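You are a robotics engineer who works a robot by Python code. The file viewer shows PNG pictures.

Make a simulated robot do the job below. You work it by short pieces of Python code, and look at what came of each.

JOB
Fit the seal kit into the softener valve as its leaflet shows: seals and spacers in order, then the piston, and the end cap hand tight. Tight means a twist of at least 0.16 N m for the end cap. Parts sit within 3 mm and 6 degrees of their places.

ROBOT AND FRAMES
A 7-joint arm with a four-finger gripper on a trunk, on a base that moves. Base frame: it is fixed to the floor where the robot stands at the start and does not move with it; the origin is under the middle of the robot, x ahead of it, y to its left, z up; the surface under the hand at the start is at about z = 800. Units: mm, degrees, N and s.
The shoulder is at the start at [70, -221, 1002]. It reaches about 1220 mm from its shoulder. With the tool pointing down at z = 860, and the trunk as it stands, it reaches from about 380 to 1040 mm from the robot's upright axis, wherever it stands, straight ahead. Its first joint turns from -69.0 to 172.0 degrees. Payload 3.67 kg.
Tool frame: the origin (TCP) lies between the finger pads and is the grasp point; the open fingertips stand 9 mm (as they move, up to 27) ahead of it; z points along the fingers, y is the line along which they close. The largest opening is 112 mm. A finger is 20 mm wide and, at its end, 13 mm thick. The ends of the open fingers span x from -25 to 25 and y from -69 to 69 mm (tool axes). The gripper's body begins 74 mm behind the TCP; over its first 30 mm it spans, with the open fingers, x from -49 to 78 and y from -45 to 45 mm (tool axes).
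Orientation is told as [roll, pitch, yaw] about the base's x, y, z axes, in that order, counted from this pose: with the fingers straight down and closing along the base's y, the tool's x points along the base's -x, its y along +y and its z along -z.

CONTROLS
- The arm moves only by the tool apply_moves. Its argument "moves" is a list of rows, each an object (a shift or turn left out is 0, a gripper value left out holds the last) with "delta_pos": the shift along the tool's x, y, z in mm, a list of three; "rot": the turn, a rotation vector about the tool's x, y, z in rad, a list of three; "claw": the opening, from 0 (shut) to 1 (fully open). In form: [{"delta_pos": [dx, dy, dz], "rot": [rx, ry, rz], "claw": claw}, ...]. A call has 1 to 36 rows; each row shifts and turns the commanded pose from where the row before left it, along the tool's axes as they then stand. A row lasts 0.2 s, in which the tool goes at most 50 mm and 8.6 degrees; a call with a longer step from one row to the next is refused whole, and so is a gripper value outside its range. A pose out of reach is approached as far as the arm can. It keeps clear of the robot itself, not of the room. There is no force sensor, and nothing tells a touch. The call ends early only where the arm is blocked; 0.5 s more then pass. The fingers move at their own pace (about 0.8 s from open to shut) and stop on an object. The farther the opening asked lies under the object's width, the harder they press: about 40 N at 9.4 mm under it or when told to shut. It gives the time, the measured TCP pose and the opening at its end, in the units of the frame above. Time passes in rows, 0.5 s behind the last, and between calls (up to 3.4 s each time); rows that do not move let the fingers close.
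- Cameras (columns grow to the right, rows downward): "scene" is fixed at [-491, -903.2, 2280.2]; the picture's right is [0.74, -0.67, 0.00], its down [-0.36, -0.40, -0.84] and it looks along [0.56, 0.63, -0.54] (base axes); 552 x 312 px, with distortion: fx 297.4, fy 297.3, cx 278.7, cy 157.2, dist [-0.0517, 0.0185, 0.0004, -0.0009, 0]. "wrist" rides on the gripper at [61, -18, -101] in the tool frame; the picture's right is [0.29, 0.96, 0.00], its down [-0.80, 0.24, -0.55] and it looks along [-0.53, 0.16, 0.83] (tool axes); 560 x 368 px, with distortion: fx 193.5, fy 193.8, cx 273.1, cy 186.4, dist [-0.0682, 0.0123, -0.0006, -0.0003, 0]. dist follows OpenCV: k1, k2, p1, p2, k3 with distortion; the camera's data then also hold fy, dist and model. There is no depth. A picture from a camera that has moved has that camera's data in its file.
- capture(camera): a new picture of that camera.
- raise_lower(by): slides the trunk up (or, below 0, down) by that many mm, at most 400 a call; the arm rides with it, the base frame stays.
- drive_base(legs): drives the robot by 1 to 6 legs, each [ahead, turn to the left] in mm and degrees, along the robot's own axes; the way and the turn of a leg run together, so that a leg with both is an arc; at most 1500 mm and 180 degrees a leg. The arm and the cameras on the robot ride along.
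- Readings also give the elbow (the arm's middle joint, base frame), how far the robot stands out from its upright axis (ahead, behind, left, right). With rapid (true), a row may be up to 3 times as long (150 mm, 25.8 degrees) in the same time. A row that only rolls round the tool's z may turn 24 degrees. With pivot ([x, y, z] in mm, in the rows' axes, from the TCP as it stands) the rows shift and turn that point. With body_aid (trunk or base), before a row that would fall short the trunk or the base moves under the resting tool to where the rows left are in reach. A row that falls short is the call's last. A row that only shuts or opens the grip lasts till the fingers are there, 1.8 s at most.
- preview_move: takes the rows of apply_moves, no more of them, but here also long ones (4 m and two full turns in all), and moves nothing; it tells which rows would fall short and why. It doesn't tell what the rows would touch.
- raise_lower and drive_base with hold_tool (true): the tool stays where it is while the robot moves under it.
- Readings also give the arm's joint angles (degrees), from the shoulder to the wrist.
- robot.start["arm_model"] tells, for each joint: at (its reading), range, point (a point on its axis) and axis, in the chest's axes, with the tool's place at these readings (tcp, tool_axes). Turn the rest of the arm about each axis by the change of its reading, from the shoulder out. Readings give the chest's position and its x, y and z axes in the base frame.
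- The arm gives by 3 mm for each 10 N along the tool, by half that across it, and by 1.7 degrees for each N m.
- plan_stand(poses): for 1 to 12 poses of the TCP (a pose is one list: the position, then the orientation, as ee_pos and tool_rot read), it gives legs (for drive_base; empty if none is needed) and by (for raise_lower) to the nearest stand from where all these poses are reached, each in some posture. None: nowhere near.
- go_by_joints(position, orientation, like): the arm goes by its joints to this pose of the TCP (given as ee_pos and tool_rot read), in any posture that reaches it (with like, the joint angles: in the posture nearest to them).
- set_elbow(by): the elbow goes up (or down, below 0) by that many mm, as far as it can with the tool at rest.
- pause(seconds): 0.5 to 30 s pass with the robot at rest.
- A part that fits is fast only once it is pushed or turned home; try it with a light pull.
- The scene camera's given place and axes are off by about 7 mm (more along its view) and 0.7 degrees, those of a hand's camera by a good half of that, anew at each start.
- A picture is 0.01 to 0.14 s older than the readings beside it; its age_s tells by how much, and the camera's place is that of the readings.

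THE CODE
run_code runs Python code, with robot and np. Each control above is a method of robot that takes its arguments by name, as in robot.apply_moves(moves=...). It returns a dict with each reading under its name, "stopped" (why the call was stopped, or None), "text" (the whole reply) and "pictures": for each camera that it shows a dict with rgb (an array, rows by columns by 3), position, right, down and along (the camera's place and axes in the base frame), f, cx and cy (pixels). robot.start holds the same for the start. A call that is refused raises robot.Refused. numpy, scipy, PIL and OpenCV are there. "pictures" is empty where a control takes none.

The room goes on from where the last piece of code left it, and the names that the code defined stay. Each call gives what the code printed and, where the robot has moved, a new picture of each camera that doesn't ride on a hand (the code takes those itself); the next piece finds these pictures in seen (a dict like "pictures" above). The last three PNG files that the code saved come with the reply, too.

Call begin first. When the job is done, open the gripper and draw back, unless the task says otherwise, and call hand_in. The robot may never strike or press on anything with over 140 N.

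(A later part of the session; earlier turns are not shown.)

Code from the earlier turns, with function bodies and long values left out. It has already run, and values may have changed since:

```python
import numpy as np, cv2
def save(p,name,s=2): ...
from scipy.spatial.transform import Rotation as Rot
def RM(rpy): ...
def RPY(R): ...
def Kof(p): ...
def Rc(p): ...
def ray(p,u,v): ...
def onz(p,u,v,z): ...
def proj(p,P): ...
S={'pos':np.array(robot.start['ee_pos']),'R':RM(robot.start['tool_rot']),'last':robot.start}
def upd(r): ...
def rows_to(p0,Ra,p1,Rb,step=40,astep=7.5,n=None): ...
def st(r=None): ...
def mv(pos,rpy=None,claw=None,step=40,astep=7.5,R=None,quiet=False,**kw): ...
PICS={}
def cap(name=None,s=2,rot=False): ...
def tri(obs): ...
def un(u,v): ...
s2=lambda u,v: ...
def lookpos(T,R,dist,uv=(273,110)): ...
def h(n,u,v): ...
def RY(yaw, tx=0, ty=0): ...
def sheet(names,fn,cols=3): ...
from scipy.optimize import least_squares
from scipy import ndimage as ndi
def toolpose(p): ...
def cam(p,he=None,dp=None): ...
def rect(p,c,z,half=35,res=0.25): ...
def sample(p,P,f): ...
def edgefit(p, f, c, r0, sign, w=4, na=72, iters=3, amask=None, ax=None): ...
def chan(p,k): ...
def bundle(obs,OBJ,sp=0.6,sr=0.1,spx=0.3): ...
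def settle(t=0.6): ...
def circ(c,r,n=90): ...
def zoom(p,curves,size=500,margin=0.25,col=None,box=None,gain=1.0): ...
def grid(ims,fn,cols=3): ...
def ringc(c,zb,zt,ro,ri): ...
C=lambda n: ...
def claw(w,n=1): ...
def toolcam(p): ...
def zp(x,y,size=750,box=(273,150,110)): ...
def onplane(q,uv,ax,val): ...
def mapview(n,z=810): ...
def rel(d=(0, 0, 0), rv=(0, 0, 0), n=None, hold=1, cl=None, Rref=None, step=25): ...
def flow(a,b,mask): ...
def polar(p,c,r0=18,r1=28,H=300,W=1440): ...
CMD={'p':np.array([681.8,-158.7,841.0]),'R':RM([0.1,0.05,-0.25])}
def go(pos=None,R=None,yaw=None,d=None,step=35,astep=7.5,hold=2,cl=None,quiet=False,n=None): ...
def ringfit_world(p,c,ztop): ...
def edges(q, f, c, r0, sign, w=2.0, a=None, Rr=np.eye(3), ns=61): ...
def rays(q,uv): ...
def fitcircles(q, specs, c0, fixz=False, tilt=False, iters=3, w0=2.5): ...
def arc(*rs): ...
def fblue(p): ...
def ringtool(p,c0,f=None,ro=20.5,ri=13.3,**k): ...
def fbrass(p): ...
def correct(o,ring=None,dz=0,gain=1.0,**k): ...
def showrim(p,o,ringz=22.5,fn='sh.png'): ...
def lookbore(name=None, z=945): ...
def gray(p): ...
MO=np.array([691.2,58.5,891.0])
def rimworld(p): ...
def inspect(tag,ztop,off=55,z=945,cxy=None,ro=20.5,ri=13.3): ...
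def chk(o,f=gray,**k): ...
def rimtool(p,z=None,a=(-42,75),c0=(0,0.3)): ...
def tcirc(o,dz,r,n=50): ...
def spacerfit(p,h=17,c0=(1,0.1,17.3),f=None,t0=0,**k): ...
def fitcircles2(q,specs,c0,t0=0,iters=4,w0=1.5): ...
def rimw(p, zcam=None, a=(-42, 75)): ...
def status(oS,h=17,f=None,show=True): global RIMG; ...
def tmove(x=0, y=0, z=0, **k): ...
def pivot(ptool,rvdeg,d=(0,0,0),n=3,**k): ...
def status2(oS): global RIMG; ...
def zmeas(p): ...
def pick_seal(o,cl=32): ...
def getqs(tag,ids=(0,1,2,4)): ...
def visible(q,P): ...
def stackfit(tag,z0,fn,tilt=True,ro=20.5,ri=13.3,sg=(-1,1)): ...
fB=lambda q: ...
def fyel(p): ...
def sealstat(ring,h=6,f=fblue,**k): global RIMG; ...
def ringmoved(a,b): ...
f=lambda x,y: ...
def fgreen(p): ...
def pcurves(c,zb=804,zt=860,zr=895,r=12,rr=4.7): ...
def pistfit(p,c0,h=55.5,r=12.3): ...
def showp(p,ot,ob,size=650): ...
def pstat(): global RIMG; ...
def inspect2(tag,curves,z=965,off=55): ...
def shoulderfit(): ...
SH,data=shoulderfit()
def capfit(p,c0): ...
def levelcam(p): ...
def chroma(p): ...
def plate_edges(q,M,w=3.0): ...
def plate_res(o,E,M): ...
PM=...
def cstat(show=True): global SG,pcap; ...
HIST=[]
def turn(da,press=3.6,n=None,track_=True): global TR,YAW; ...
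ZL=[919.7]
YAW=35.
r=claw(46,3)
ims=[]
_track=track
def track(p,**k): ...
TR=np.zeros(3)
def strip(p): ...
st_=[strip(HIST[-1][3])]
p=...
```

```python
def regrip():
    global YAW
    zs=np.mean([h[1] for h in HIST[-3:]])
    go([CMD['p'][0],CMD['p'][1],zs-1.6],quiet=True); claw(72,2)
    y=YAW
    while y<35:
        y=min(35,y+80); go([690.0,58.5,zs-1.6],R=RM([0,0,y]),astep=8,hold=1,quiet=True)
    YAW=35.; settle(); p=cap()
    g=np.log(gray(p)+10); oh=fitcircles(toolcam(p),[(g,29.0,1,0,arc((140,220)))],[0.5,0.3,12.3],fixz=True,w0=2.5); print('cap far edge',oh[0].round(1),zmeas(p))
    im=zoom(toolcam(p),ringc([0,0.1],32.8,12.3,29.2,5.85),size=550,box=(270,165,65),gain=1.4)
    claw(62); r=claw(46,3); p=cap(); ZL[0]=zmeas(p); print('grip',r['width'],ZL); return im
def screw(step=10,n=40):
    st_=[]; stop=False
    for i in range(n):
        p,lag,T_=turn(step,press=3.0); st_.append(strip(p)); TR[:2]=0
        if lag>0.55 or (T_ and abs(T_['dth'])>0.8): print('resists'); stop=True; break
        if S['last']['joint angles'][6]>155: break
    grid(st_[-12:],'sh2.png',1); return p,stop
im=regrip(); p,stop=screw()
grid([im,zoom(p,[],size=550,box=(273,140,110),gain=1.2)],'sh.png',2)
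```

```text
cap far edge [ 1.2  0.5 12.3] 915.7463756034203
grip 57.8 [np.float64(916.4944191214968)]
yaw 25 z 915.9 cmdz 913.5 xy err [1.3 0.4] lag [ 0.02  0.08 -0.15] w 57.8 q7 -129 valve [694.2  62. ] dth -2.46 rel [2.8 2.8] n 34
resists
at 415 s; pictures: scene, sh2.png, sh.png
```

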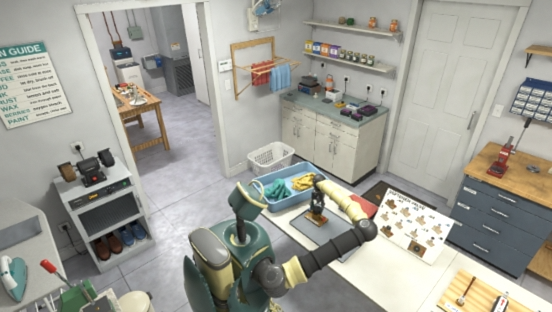

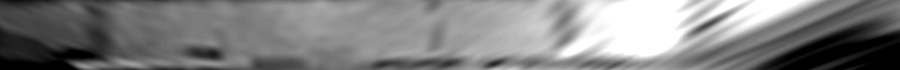

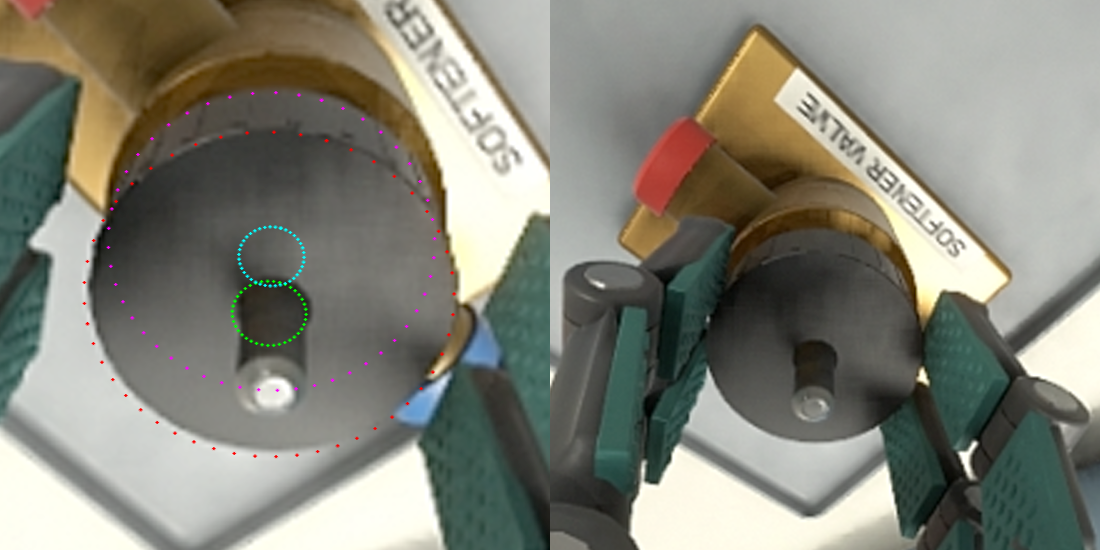

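```python
def outline(M):
    cx,cy,th,a,b,z=M; ux=np.array([np.cos(th),np.sin(th),0]);uy=np.array([-np.sin(th),np.cos(th),0]); c=np.array([cx,cy,z]); s=np.linspace(-1,1,25)[:,None]
    return np.vstack([c+ux*a+uy*b*s,c-ux*a+uy*b*s,c+uy*b+ux*a*s,c-uy*b+ux*a*s])
def track(p,dth0=0):
    # while the cap is gripped the valve's axis lies on the tool's axis
    q=cam(p); t,Rt=toolpose(p); q['position']=q['position']+[0,0,zmeas(p)-t[2]]; o=q['position']
    M=PM.copy(); c0=t[:2]+(PM[:2]-MO[:2])+Rt[:2,0]*-0.4; M[:2]=c0; M[2]+=np.radians(dth0)
    for it in range(3):
        E=plate_edges(q,M,2.6 if it==0 else 2.0)
        def res(x): MM=M.copy();MM[:3]=x; return np.r_[plate_res(o,E,MM),(x[:2]-c0)*0.25,(x[2]-M[2])*2]
        s=least_squares(res,M[:3],loss='soft_l1',f_scale=0.3,x_scale=[1,1,0.01]); M[:3]=s.x
    axis=MO[:2]+M[:2]-PM[:2]
    return dict(axis=axis,rel=axis-t[:2],dth=np.degrees(M[2]-PM[2]),res=np.median(abs(s.fun)),n=[(k,len(d)) for k,d in E],M=M,q=q)
print([ (h[0],round(track(h[3])['dth'],2)) for h in HIST[10:]])
T_=track(p); print(T_['dth'],T_['rel'],T_['n'])
grid([zoom(cam(p),[outline(PM)],size=800,box=(273,110,90),gain=1.2)],'sh.png',1)
```

```text
[(-255.0, np.float64(0.27)), (-270.0, np.float64(0.54)), (-285.0, np.float64(0.09)), (20.0, np.float64(0.39)), (5.0, np.float64(0.41)), (-10.0, np.float64(-0.65)), (-25.0, np.float64(0.13)), (-40.0, np.float64(0.06)), (-55.0, np.float64(0.11)), (-70.0, np.float64(0.01)), (-85.0, np.float64(-0.03)), (-100.0, np.float64(0.0)), (-115.0, np.float64(0.06)), (-130.0, np.float64(0.04)), (-145.0, np.float64(-0.04)), (-160.0, np.float64(-0.12)), (-175.0, np.float64(0.1)), (-185.0, np.float64(0.02)), (-195.0, np.float64(0.08)), (-205.0, np.float64(0.11)), (-215.0, np.float64(0.08)), (-225.0, np.float64(0.22)), (-235.0, np.float64(2.31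)), (-245.0, np.float64(0.91)), (-255.0, np.float64(0.01)), (-265.0, np.float64(0.97)), (-275.0, np.float64(0.49)), (-285.0, np.float64(1.52)), (25.0, np.float64(-2.18))]
-2.17773243061113 [2.45829095 2.82572443] [(0, 4), (1, 7), (3, 17)]
at 415 s; pictures: sh.png
```

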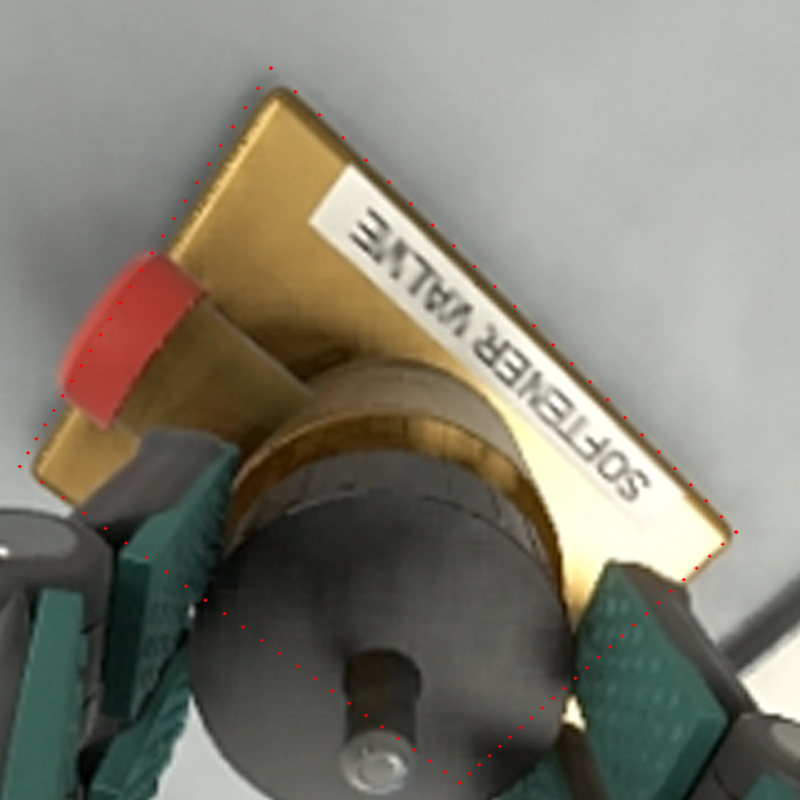

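```python
def heading(p,dth0=0):
    q=cam(p); t,Rt=toolpose(p); th=PM[2]+np.radians(dth0); c=np.r_[t[:2],PM[5]]; a,b=PM[3:5]
    im=q['rgb'].astype(float); f=np.clip(chroma(q),0,0.35); num=den=0; info=[]
    ux=np.array([np.cos(th),np.sin(th),0]);uy=np.array([-np.sin(th),np.cos(th),0])
    for n,hn,ht in [(ux,a,b),(-ux,a,b),(uy,b,a),(-uy,b,a)]:
        tt=np.array([-n[1],n[0],0]); s=np.arange(-ht+7,ht-6,1.5); rr=np.linspace(-6,8,71)
        P=c+n*hn+s[:,None,None]*tt+rr[None,:,None]*n; uv=proj(q,P.reshape(-1,3))
        inb=((uv[:,0]>2)&(uv[:,0]<557)&(uv[:,1]>2)&(uv[:,1]<365)).reshape(len(s),71).all(1)
        col=np.stack([ndi.map_coordinates(im[...,i],[uv[:,1],uv[:,0]],order=1,mode='nearest').reshape(len(s),71) for i in range(3)],-1)
        o=col[:,-5:].mean(1); v=(col[...,0]-col[...,2])/(col.sum(2)/3+25)
        brass=(v>0.3)&(col[...,1]>0.6*col[...,0]); ok=inb&(abs(v[:,-5:].mean(1))<0.1)&(o.mean(1)>85)&(abs(o[:,1]-o[:,0])<14)&brass.any(1)
        S_=[];R_=[]
        for i in np.where(ok)[0]:
            j=np.where(brass[i])[0].max(); g=ndi.gaussian_filter1d(col[i,:,2],2,order=1); lo=max(j-6,0); hi=min(j+10,71); jj=lo+g[lo:hi].argmax()
            w=np.clip(g-0.5*g[jj],0,None)*(abs(np.arange(71)-jj)<7); S_.append(s[i]); R_.append((w*rr).sum()/(w.sum()+1e-9))
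        if len(S_)<10: continue
        S_=np.array(S_);R_=np.array(R_)
        r=least_squares(lambda x:R_-x[0]-x[1]*S_,[np.median(R_),0],loss='cauchy',f_scale=0.25); k=abs(r.fun)<0.6
        if k.sum()<8: continue
        w=((S_[k]-S_[k].mean())**2).sum(); num+=-r.x[1]*w; den+=w; info.append((int(k.sum()),round(np.degrees(-r.x[1]),1)))
    return (dth0+np.degrees(num/den) if den else np.nan),info
print([(h[0],float(np.round(heading(h[3])[0],2))) for h in HIST])
def track(p,dth0=0):
    d,info=heading(p,DTH[0]); 
    if np.isfinite(d): DTH[0]=d
    return dict(axis=np.zeros(2),rel=np.zeros(2),dth=d,n=[(0,k) for k,_ in info],M=PM.copy())
DTH=[0.]
def turn(da,press=3.0):
    global YAW
    YAW-=da; zt=min(CMD['p'][2]+0.3,ZL[0]-press)
    go([CMD['p'][0],CMD['p'][1],zt],R=RM([0,0,YAW]),astep=6,quiet=True,hold=2)
    p=cap(); t,Rt=toolpose(p); z=zmeas(p); ZL[0]=z
    lag=np.degrees(Rot.from_matrix(Rt@CMD['R'].T).as_rotvec()); T_=track(p)
    print('yaw %.0f z %.1f cmdz %.1f xy err %s lag %s w %.1f q7 %.0f valve turn %.2f'%(YAW,z,zt,(0.5*(t+S['pos'])-CMD['p'])[:2].round(1),lag.round(2),S['last']['width'],S['last']['joint angles'][6],T_['dth']))
    HIST.append((YAW,z,lag[2],p)); return p,lag[2],T_
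```

```text
[(-105.0, 0.1), (-120.0, -0.01), (-135.0, 0.12), (-150.0, 0.16), (-165.0, 0.17), (-180.0, 0.11), (-195.0, 0.04), (-210.0, 0.0), (-225.0, -0.16), (-240.0, 0.1), (-255.0, 0.1), (-270.0, 0.15), (-285.0, -0.03), (20.0, 0.13), (5.0, 0.08), (-10.0, 0.1), (-25.0, 0.15), (-40.0, 0.08), (-55.0, 0.06), (-70.0, -0.04), (-85.0, -0.03), (-100.0, 0.08), (-115.0, 0.08), (-130.0, 0.07), (-145.0, -0.02), (-160.0, -0.1), (-175.0, 0.1), (-185.0, 0.01), (-195.0, 0.09), (-205.0, 0.06), (-215.0, -0.05), (-225.0, 0.06), (-235.0, 0.1), (-245.0, 0.01), (-255.0, -0.11), (-265.0, 0.01), (-275.0, 0.12), (-285.0, 0.04), (25.0, 0.14)]
at 415 s; pictures: none, as the robot has not moved
```

```python
p,stop=screw()
grid([zoom(p,[],size=550,box=(273,140,110),gain=1.2)],'sh.png',1)
```

```text
yaw 15 z 915.7 cmdz 912.9 xy err [1.  0.6] lag [-0.07  0.17 -0.03] w 57.8 q7 -120 valve turn 0.16
yaw 5 z 916.1 cmdz 912.7 xy err [1.6 0.4] lag [-0.01  0.1   0.02] w 57.8 q7 -110 valve turn 0.05
yaw -5 z 915.5 cmdz 913.0 xy err [1.2 0.6] lag [-0.11  0.13 -0.18] w 57.8 q7 -100 valve turn 0.14
yaw -15 z 915.4 cmdz 912.5 xy err [1.5 0.4] lag [-0.14  0.16 -0.16] w 57.8 q7 -90 valve turn -0.05
yaw -25 z 915.8 cmdz 912.4 xy err [0.7 0.5] lag [-0.1   0.02  0.11] w 57.8 q7 -81 valve turn 0.10
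yaw -35 z 914.9 cmdz 912.7 xy err [ 1.  -0.3] lag [-0.07  0.21 -0.22] w 57.8 q7 -71 valve turn -0.04
yaw -45 z 915.2 cmdz 911.9 xy err [1.3 0.1] lag [-0.12  0.18 -0.1 ] w 57.8 q7 -61 valve turn -0.03
yaw -55 z 915.7 cmdz 912.2 xy err [1.2 0.3] lag [0.04 0.13 0.24] w 57.8 q7 -52 valve turn 0.05
yaw -65 z 915.2 cmdz 912.5 xy err [ 0.6 -0.3] lag [-0.03  0.23 -0.02] w 57.8 q7 -42 valve turn 0.04
yaw -75 z 915.4 cmdz 912.2 xy err [ 1.4 -0.3] lag [-0.06  0.23  0.15] w 57.8 q7 -32 valve turn 0.06
yaw -85 z 915.5 cmdz 912.4 xy err [0.9 0.2] lag [ 0.14  0.   -0.31] w 57.8 q7 -22 valve turn -0.10
yaw -95 z 915.3 cmdz 912.5 xy err [ 0.8 -0. ] lag [ 0.15  0.06 -0.28] w 57.8 q7 -13 valve turn -0.05
yaw -105 z 915.2 cmdz 912.3 xy err [1. 0.] lag [ 0.14  0.08 -0.22] w 57.8 q7 -3 valve turn 0.02
yaw -115 z 915.1 cmdz 912.2 xy err [ 0.8 -0.2] lag [ 0.15  0.01 -0.19] w 57.8 q7 6 valve turn 0.00
yaw -125 z 914.6 cmdz 912.1 xy err [0.4 1. ] lag [ 0.12 -0.11 -0.31] w 57.8 q7 16 valve turn -0.10
yaw -135 z 915.7 cmdz 911.6 xy err [0.8 0.7] lag [ 0.14 -0.08 -0.26] w 57.8 q7 25 valve turn -0.16
yaw -145 z 914.5 cmdz 911.9 xy err [0.3 0.8] lag [ 0.15 -0.07 -0.1 ] w 57.8 q7 34 valve turn -0.03
yaw -155 z 915.3 cmdz 911.5 xy err [0.1 1.2] lag [ 0.04 -0.19 -0.29] w 57.8 q7 44 valve turn -0.14
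yaw -165 z 914.8 cmdz 911.8 xy err [0.1 0.2] lag [ 0.08 -0.16 -0.09] w 57.8 q7 53 valve turn 0.13
yaw -175 z 915.0 cmdz 911.8 xy err [0.5 1. ] lag [ 0.05 -0.22  0.14] w 57.8 q7 62 valve turn 0.08
yaw -185 z 914.1 cmdz 912.0 xy err [0.8 0.9] lag [-0.1  -0.17 -0.36] w 57.8 q7 72 valve turn -0.10
yaw -195 z 914.2 cmdz 911.1 xy err [-0.5  0.7] lag [-0.05 -0.22 -0.23] w 57.8 q7 80 valve turn -0.11
yaw -205 z 913.3 cmdz 911.2 xy err [-0.3  0.5] lag [-0.05 -0.15 -0.24] w 57.8 q7 89 valve turn -0.09
yaw -215 z 914.1 cmdz 910.3 xy err [-0.2  1. ] lag [-0.04 -0.16 -0.09] w 57.8 q7 98 valve turn -0.12
yaw -225 z 913.4 cmdz 910.6 xy err [0.3 0.7] lag [-0.13 -0.15  0.12] w 57.8 q7 107 valve turn 0.01
yaw -235 z 913.8 cmdz 910.4 xy err [-0.2  0.1] lag [-0.06 -0.02 -0.26] w 57.8 q7 116 valve turn -0.03
yaw -245 z 913.3 cmdz 910.7 xy err [0.5 0.4] lag [ 0.   -0.14 -0.25] w 57.8 q7 124 valve turn -0.18
yaw -255 z 913.6 cmdz 910.3 xy err [0.4 0.8] lag [-0.04 -0.15 -0.15] w 57.8 q7 132 valve turn -0.04
yaw -265 z 913.8 cmdz 910.6 xy err [0.5 0.9] lag [-0.09 -0.18 -0.05] w 57.8 q7 140 valve turn -0.05
yaw -275 z 913.6 cmdz 910.8 xy err [0.8 0.3] lag [-0.14 -0.   -0.21] w 57.8 q7 149 valve turn 0.10
yaw -285 z 913.4 cmdz 910.6 xy err [0.1 0.6] lag [-0.1  -0.03 -0.16] w 57.8 q7 157 valve turn -0.07
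at 443 s; pictures: scene, sh2.png, sh.png
```

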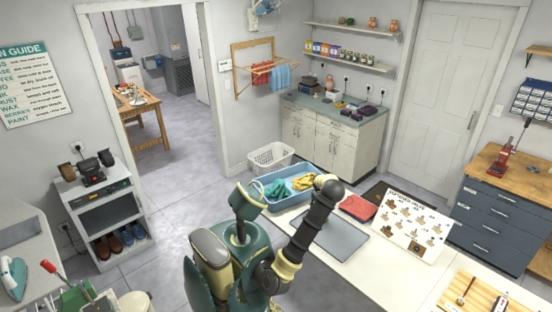

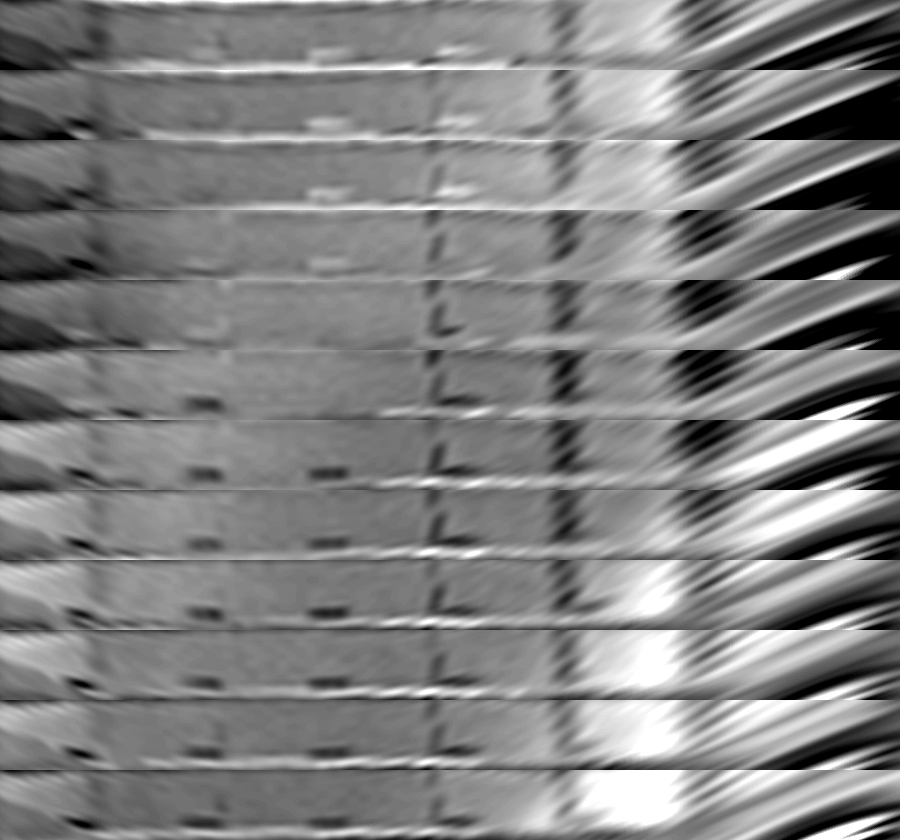

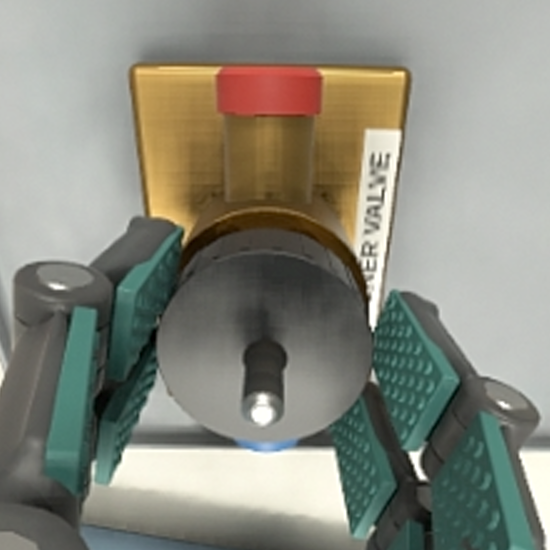

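```python
def screw(step=10,n=40,lim=0.45):
    st_=[]; stop=False
    for i in range(n):
        p,lag,T_=turn(step,press=3.0); st_.append(strip(p))
        if lag>lim or abs(T_['dth'])>0.6: print('resists'); stop=True; break
        if S['last']['joint angles'][6]>155: break
    grid(st_[-12:],'sh2.png',1); return p,stop
im=regrip(); p,stop=screw()
grid([im,zoom(p,[],size=550,box=(273,140,110),gain=1.2)],'sh.png',2)
```

```text
cap far edge [ 0.   0.4 12.3] 912.1474829812884
grip 57.8 [np.float64(911.9459384422112)]
yaw 25 z 912.8 cmdz 908.9 xy err [1.2 0.8] lag [-0.13  0.22 -0.35] w 57.8 q7 -129 valve turn 0.01
yaw 15 z 912.7 cmdz 909.2 xy err [1.1 1.2] lag [-0.03  0.2  -0.15] w 57.8 q7 -120 valve turn 0.01
yaw 5 z 911.6 cmdz 909.5 xy err [0.9 0.3] lag [0.01 0.25 0.1 ] w 57.8 q7 -110 valve turn 0.03
yaw -5 z 911.5 cmdz 908.6 xy err [0.9 0.8] lag [-0.12  0.13 -0.1 ] w 57.8 q7 -100 valve turn 0.04
yaw -15 z 911.4 cmdz 908.5 xy err [0.8 0.3] lag [0.04 0.2  0.04] w 57.8 q7 -90 valve turn -0.15
yaw -25 z 911.5 cmdz 908.4 xy err [0.4 0.4] lag [ 0.06  0.05 -0.02] w 57.8 q7 -81 valve turn -0.09
yaw -35 z 911.4 cmdz 908.5 xy err [0.2 0.1] lag [ 0.11  0.15 -0.25] w 57.8 q7 -70 valve turn -0.09
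yaw -45 z 911.3 cmdz 908.4 xy err [0.2 0.8] lag [ 0.08  0.07 -0.21] w 57.8 q7 -61 valve turn -0.16
yaw -55 z 911.1 cmdz 908.3 xy err [1.2 0.5] lag [ 0.07  0.08 -0.06] w 57.8 q7 -51 valve turn -0.07
yaw -65 z 910.9 cmdz 908.1 xy err [1.1 0.5] lag [-0.05  0.11  0.21] w 57.8 q7 -42 valve turn -0.04
yaw -75 z 910.4 cmdz 907.9 xy err [0.7 1. ] lag [ 0.25  0.06 -0.12] w 57.8 q7 -32 valve turn -0.08
yaw -85 z 911.0 cmdz 907.4 xy err [1.1 1. ] lag [0.16 0.06 0.11] w 57.8 q7 -23 valve turn -0.10
yaw -95 z 910.4 cmdz 907.7 xy err [0.6 0.7] lag [ 0.1   0.13 -0.37] w 57.8 q7 -13 valve turn -0.30
yaw -105 z 910.3 cmdz 907.4 xy err [1.  0.3] lag [ 0.18  0.02 -0.39] w 57.8 q7 -3 valve turn -0.20
yaw -115 z 910.1 cmdz 907.3 xy err [ 1.4 -0.1] lag [ 0.27  0.08 -0.21] w 57.8 q7 6 valve turn -0.04
yaw -125 z 910.6 cmdz 907.1 xy err [0.9 0.5] lag [0.3  0.06 0.25] w 57.8 q7 16 valve turn -0.01
yaw -135 z 911.0 cmdz 907.4 xy err [0.1 0.8] lag [ 0.33 -0.09  0.06] w 57.8 q7 25 valve turn 0.02
yaw -145 z 910.5 cmdz 907.7 xy err [0.2 0.3] lag [ 0.4  -0.02 -0.19] w 57.8 q7 35 valve turn 0.08
yaw -155 z 911.0 cmdz 907.5 xy err [0.5 0.8] lag [ 0.22 -0.04 -0.11] w 57.8 q7 44 valve turn 0.03
yaw -165 z 910.0 cmdz 907.8 xy err [0.9 0.8] lag [ 0.25 -0.13  0.14] w 57.8 q7 53 valve turn 0.02
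yaw -175 z 910.4 cmdz 907.0 xy err [0.6 0.5] lag [ 0.19 -0.12 -0.21] w 57.8 q7 63 valve turn -0.04
yaw -185 z 910.7 cmdz 907.3 xy err [0.4 0.7] lag [ 0.18 -0.13 -0.  ] w 57.8 q7 72 valve turn -0.10
yaw -195 z 910.1 cmdz 907.6 xy err [0.3 0.6] lag [ 0.11 -0.2   0.12] w 57.8 q7 81 valve turn -0.33
yaw -205 z 910.0 cmdz 907.1 xy err [0.5 0.4] lag [ 0.09 -0.29  0.36] w 57.8 q7 90 valve turn -0.14
yaw -215 z 909.7 cmdz 907.0 xy err [0.3 0.2] lag [ 0.15 -0.3   2.98] w 58.0 q7 96 valve turn -0.27
resists
at 480 s; pictures: scene, sh2.png, sh.png
```

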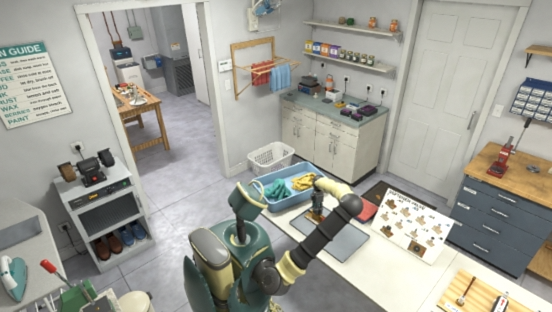

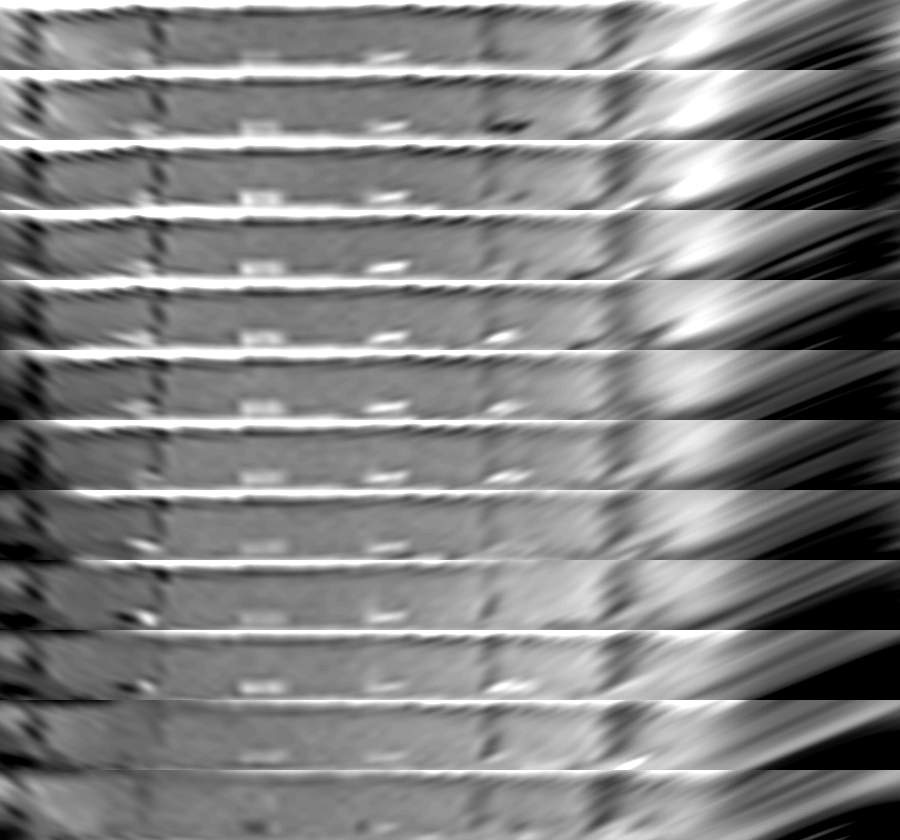

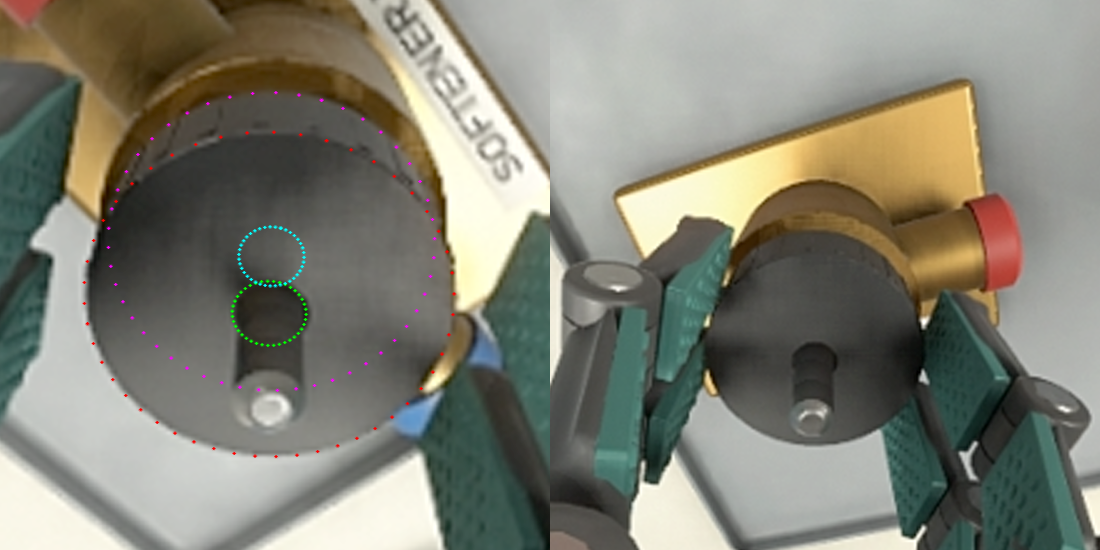

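```python
print(S['last']['text'])
r=claw(75,2); st()
go(d=[0,0,30],step=8); go([691,58,990],step=15,cl=112)
for y in [-150,-90,-30,0]: go(R=RM([0,0,y]),astep=8,hold=1,quiet=True)
ims=[]
cur=[circ([MO[0],MO[1],897.3],29.2,50),circ([MO[0],MO[1],876.8],29.2,50),circ([MO[0],MO[1],SH[1]],SH[0],50),circ([MO[0],MO[1],925],4.9,16)]
for i,(yw,ty,d) in enumerate([(0,0,200),(0,-28,215),(-60,-22,215)]):
    R=RY(yw,0,ty); P=lookpos([691.2,58.5,890],R,d,(273,150)); print(P.round())
    go([P[0],P[1],max(P[2],985)],R=R,quiet=True); go(P,R=R,step=15); p=cap(); PICS['e%d'%i]=p
    ims.append(zoom(cam(p),cur,size=550,margin=0.6,gain=1.3))
    go([P[0],P[1],max(P[2],985)],R=R,quiet=True)
ims+= [zoom(cam(PICS['e%d'%i]),[],size=550,box=(273,145,65),gain=1.3) for i in range(3)]
grid(ims,'sh.png')
```

```text
time: 479.6
ee_pos: [690.9, 58.2, 909.8]
tool_rot: [-0.3, 0.2, 148.0]
width: 58.0
joint angles: [130.7, 14.9, 53.5, 101.1, 127.9, 64.2, 96.3]
elbow: [470.6, -327.1, 1316.3]
joints allow a turn about the tool's z of: [100.0, -280.0]
trunk travel left (down, up): [-450.0, 390.0]
robot x, y, heading: [2.3, 0.1, 0.1]
stands out: [774.0, 280.0, 300.0, 412.0]
chest position: [-0.8, 0.1, 1001.6]
chest axes: [[1.0, 0.0, 0.0002], [0.0, 1.0, 0.0004], [-0.0002, -0.0004, 1.0]]
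t 480.6 pos [690.2, 59.5, 906.3] rot [-0.2, 0.2, 144.9] w 75.0 q [131.0, 14.6, 52.8, 101.2, 128.3, 63.6, 99.0] elbow [470.6, -324.8, 1321.8] stopped None
t 481.9 cmd [690.   58.5 937. ] err [-0.3  1.3 -0.3] [ 0.  -0.3 -0.1] w 75.0 q7 98.2
t 483.3 cmd [691.  58. 990.] err [1.  0.2 0.6] [ 0.1 -0.3 -0.1] w 111.9 q7 96.3
[677.  54. 973.]
t 492.2 cmd [677.3  54.1 973.1] err [2.7 0.  0.3] [-0.2  0.  -0.1] w 111.9 q7 -104.0
[629.  52. 966.]
t 495.1 cmd [628.5  52.4 966.4] err [ 0.8  1.6 -0.4] [ 0.4 -0.1 -0.1] w 111.9 q7 -84.9
[659. 103. 973.]
t 498.9 cmd [658.7 102.5 972.6] err [-0.1  0.9  0.3] [-0.  -0.1 -0.1] w 111.9 q7 -36.4
at 500 s; pictures: scene, sh.png
```

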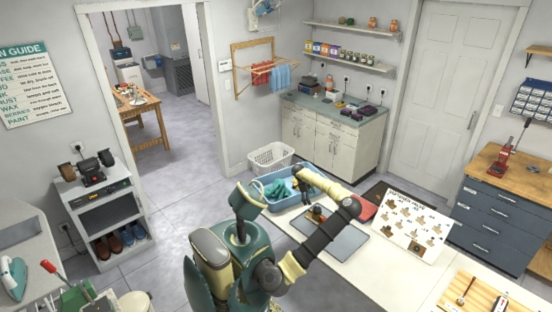

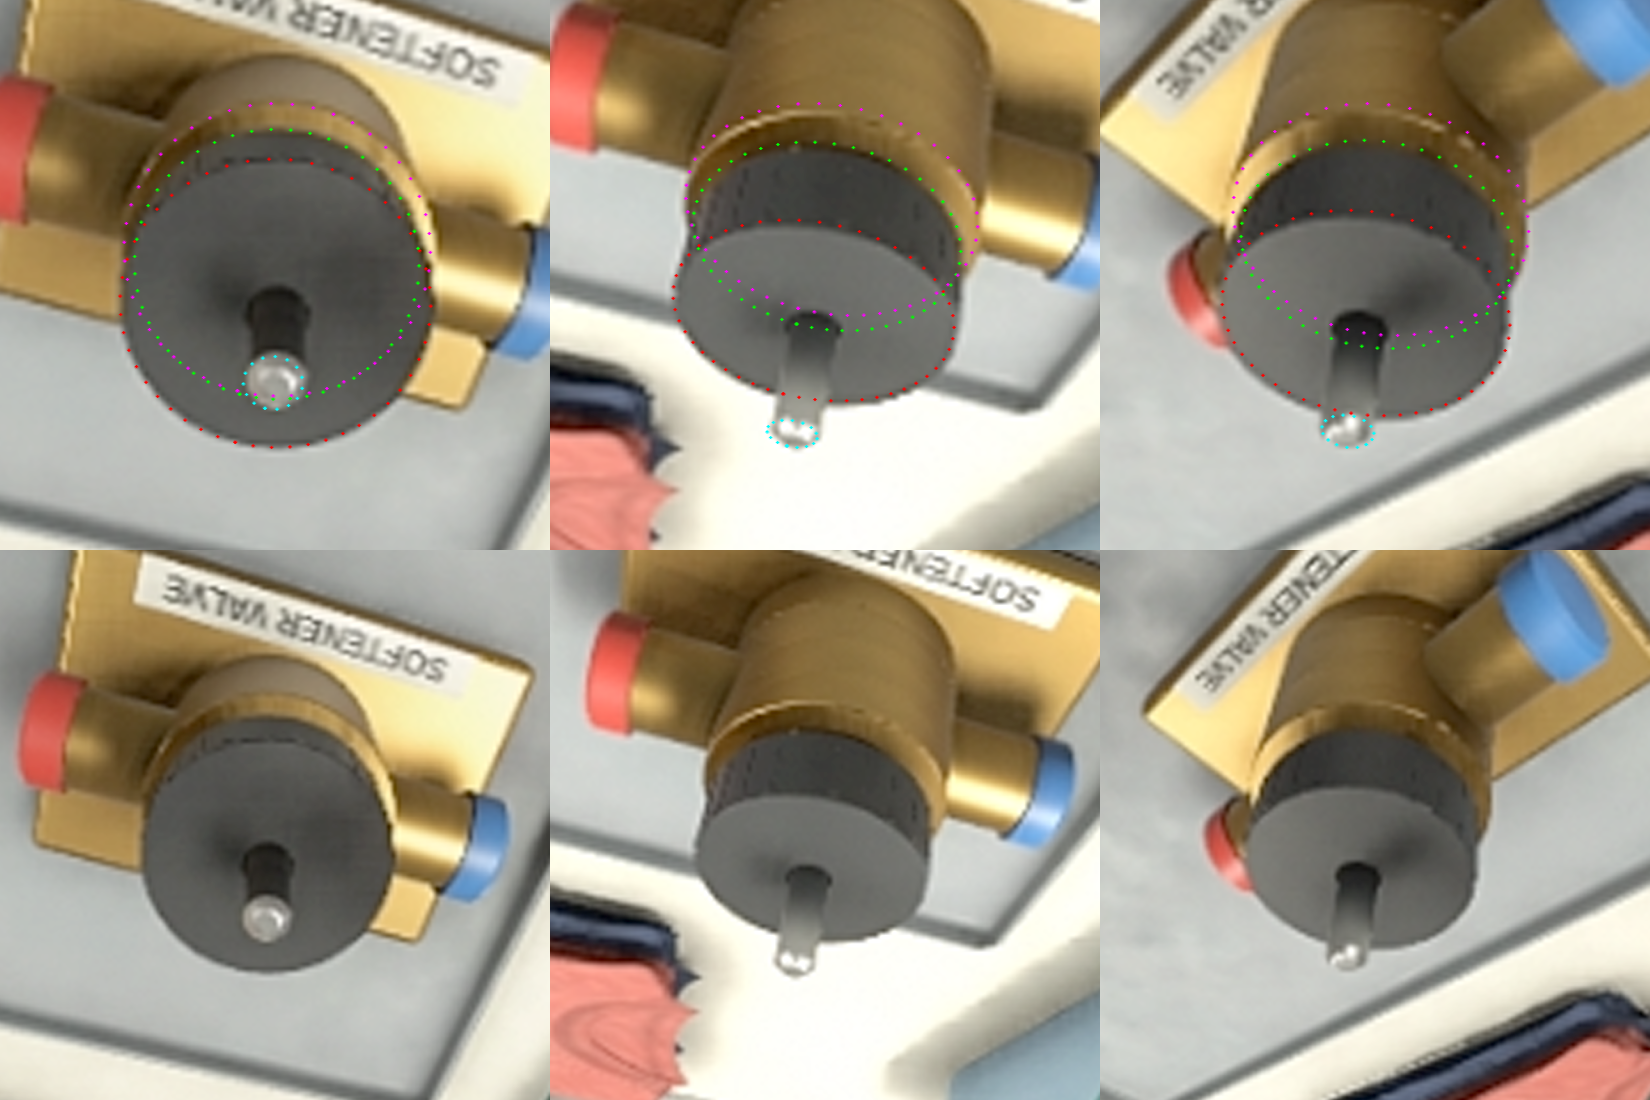

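```python
go([660,20,1060],R=RM([0,0,-20]),step=25); go([640,-50,1080],yaw=0,step=25); settle(2); st(); p=cap('w')
```

```text
t 501.5 cmd [ 660.   20. 1060.] err [0.8 1.6 0.1] [-0.2 -0.2 -0. ] w 111.9 q7 -84.6
t 503.1 cmd [ 640.  -50. 1080.] err [1.4 0.  0.7] [-0.1 -0.1 -0. ] w 111.9 q7 -106.8
t 505.1 pos [641.5, -50.2, 1080.7] rot [-0.1, -0.1, -0.1] w 111.9 q [115.8, 34.8, 92.4, 105.2, 115.1, 100.6, -106.8] elbow [471.6, -486.0, 1200.3] stopped None
at 505 s; pictures: scene, w.png
```

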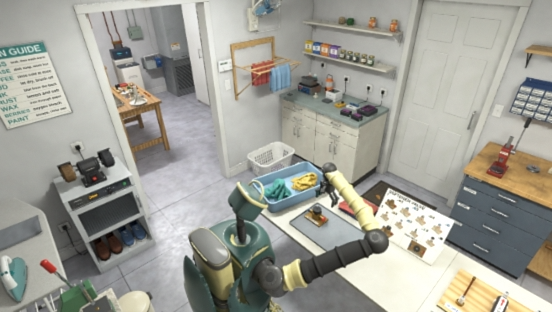

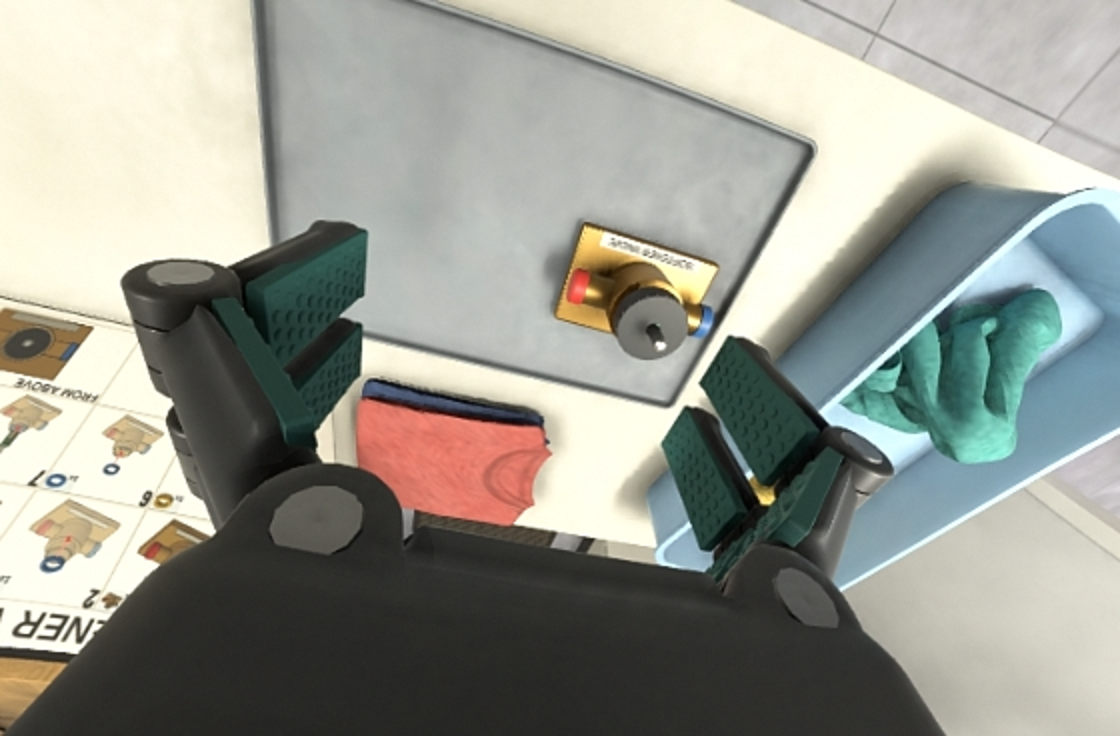

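Request:
hand_in()

```text
Handed in.
```

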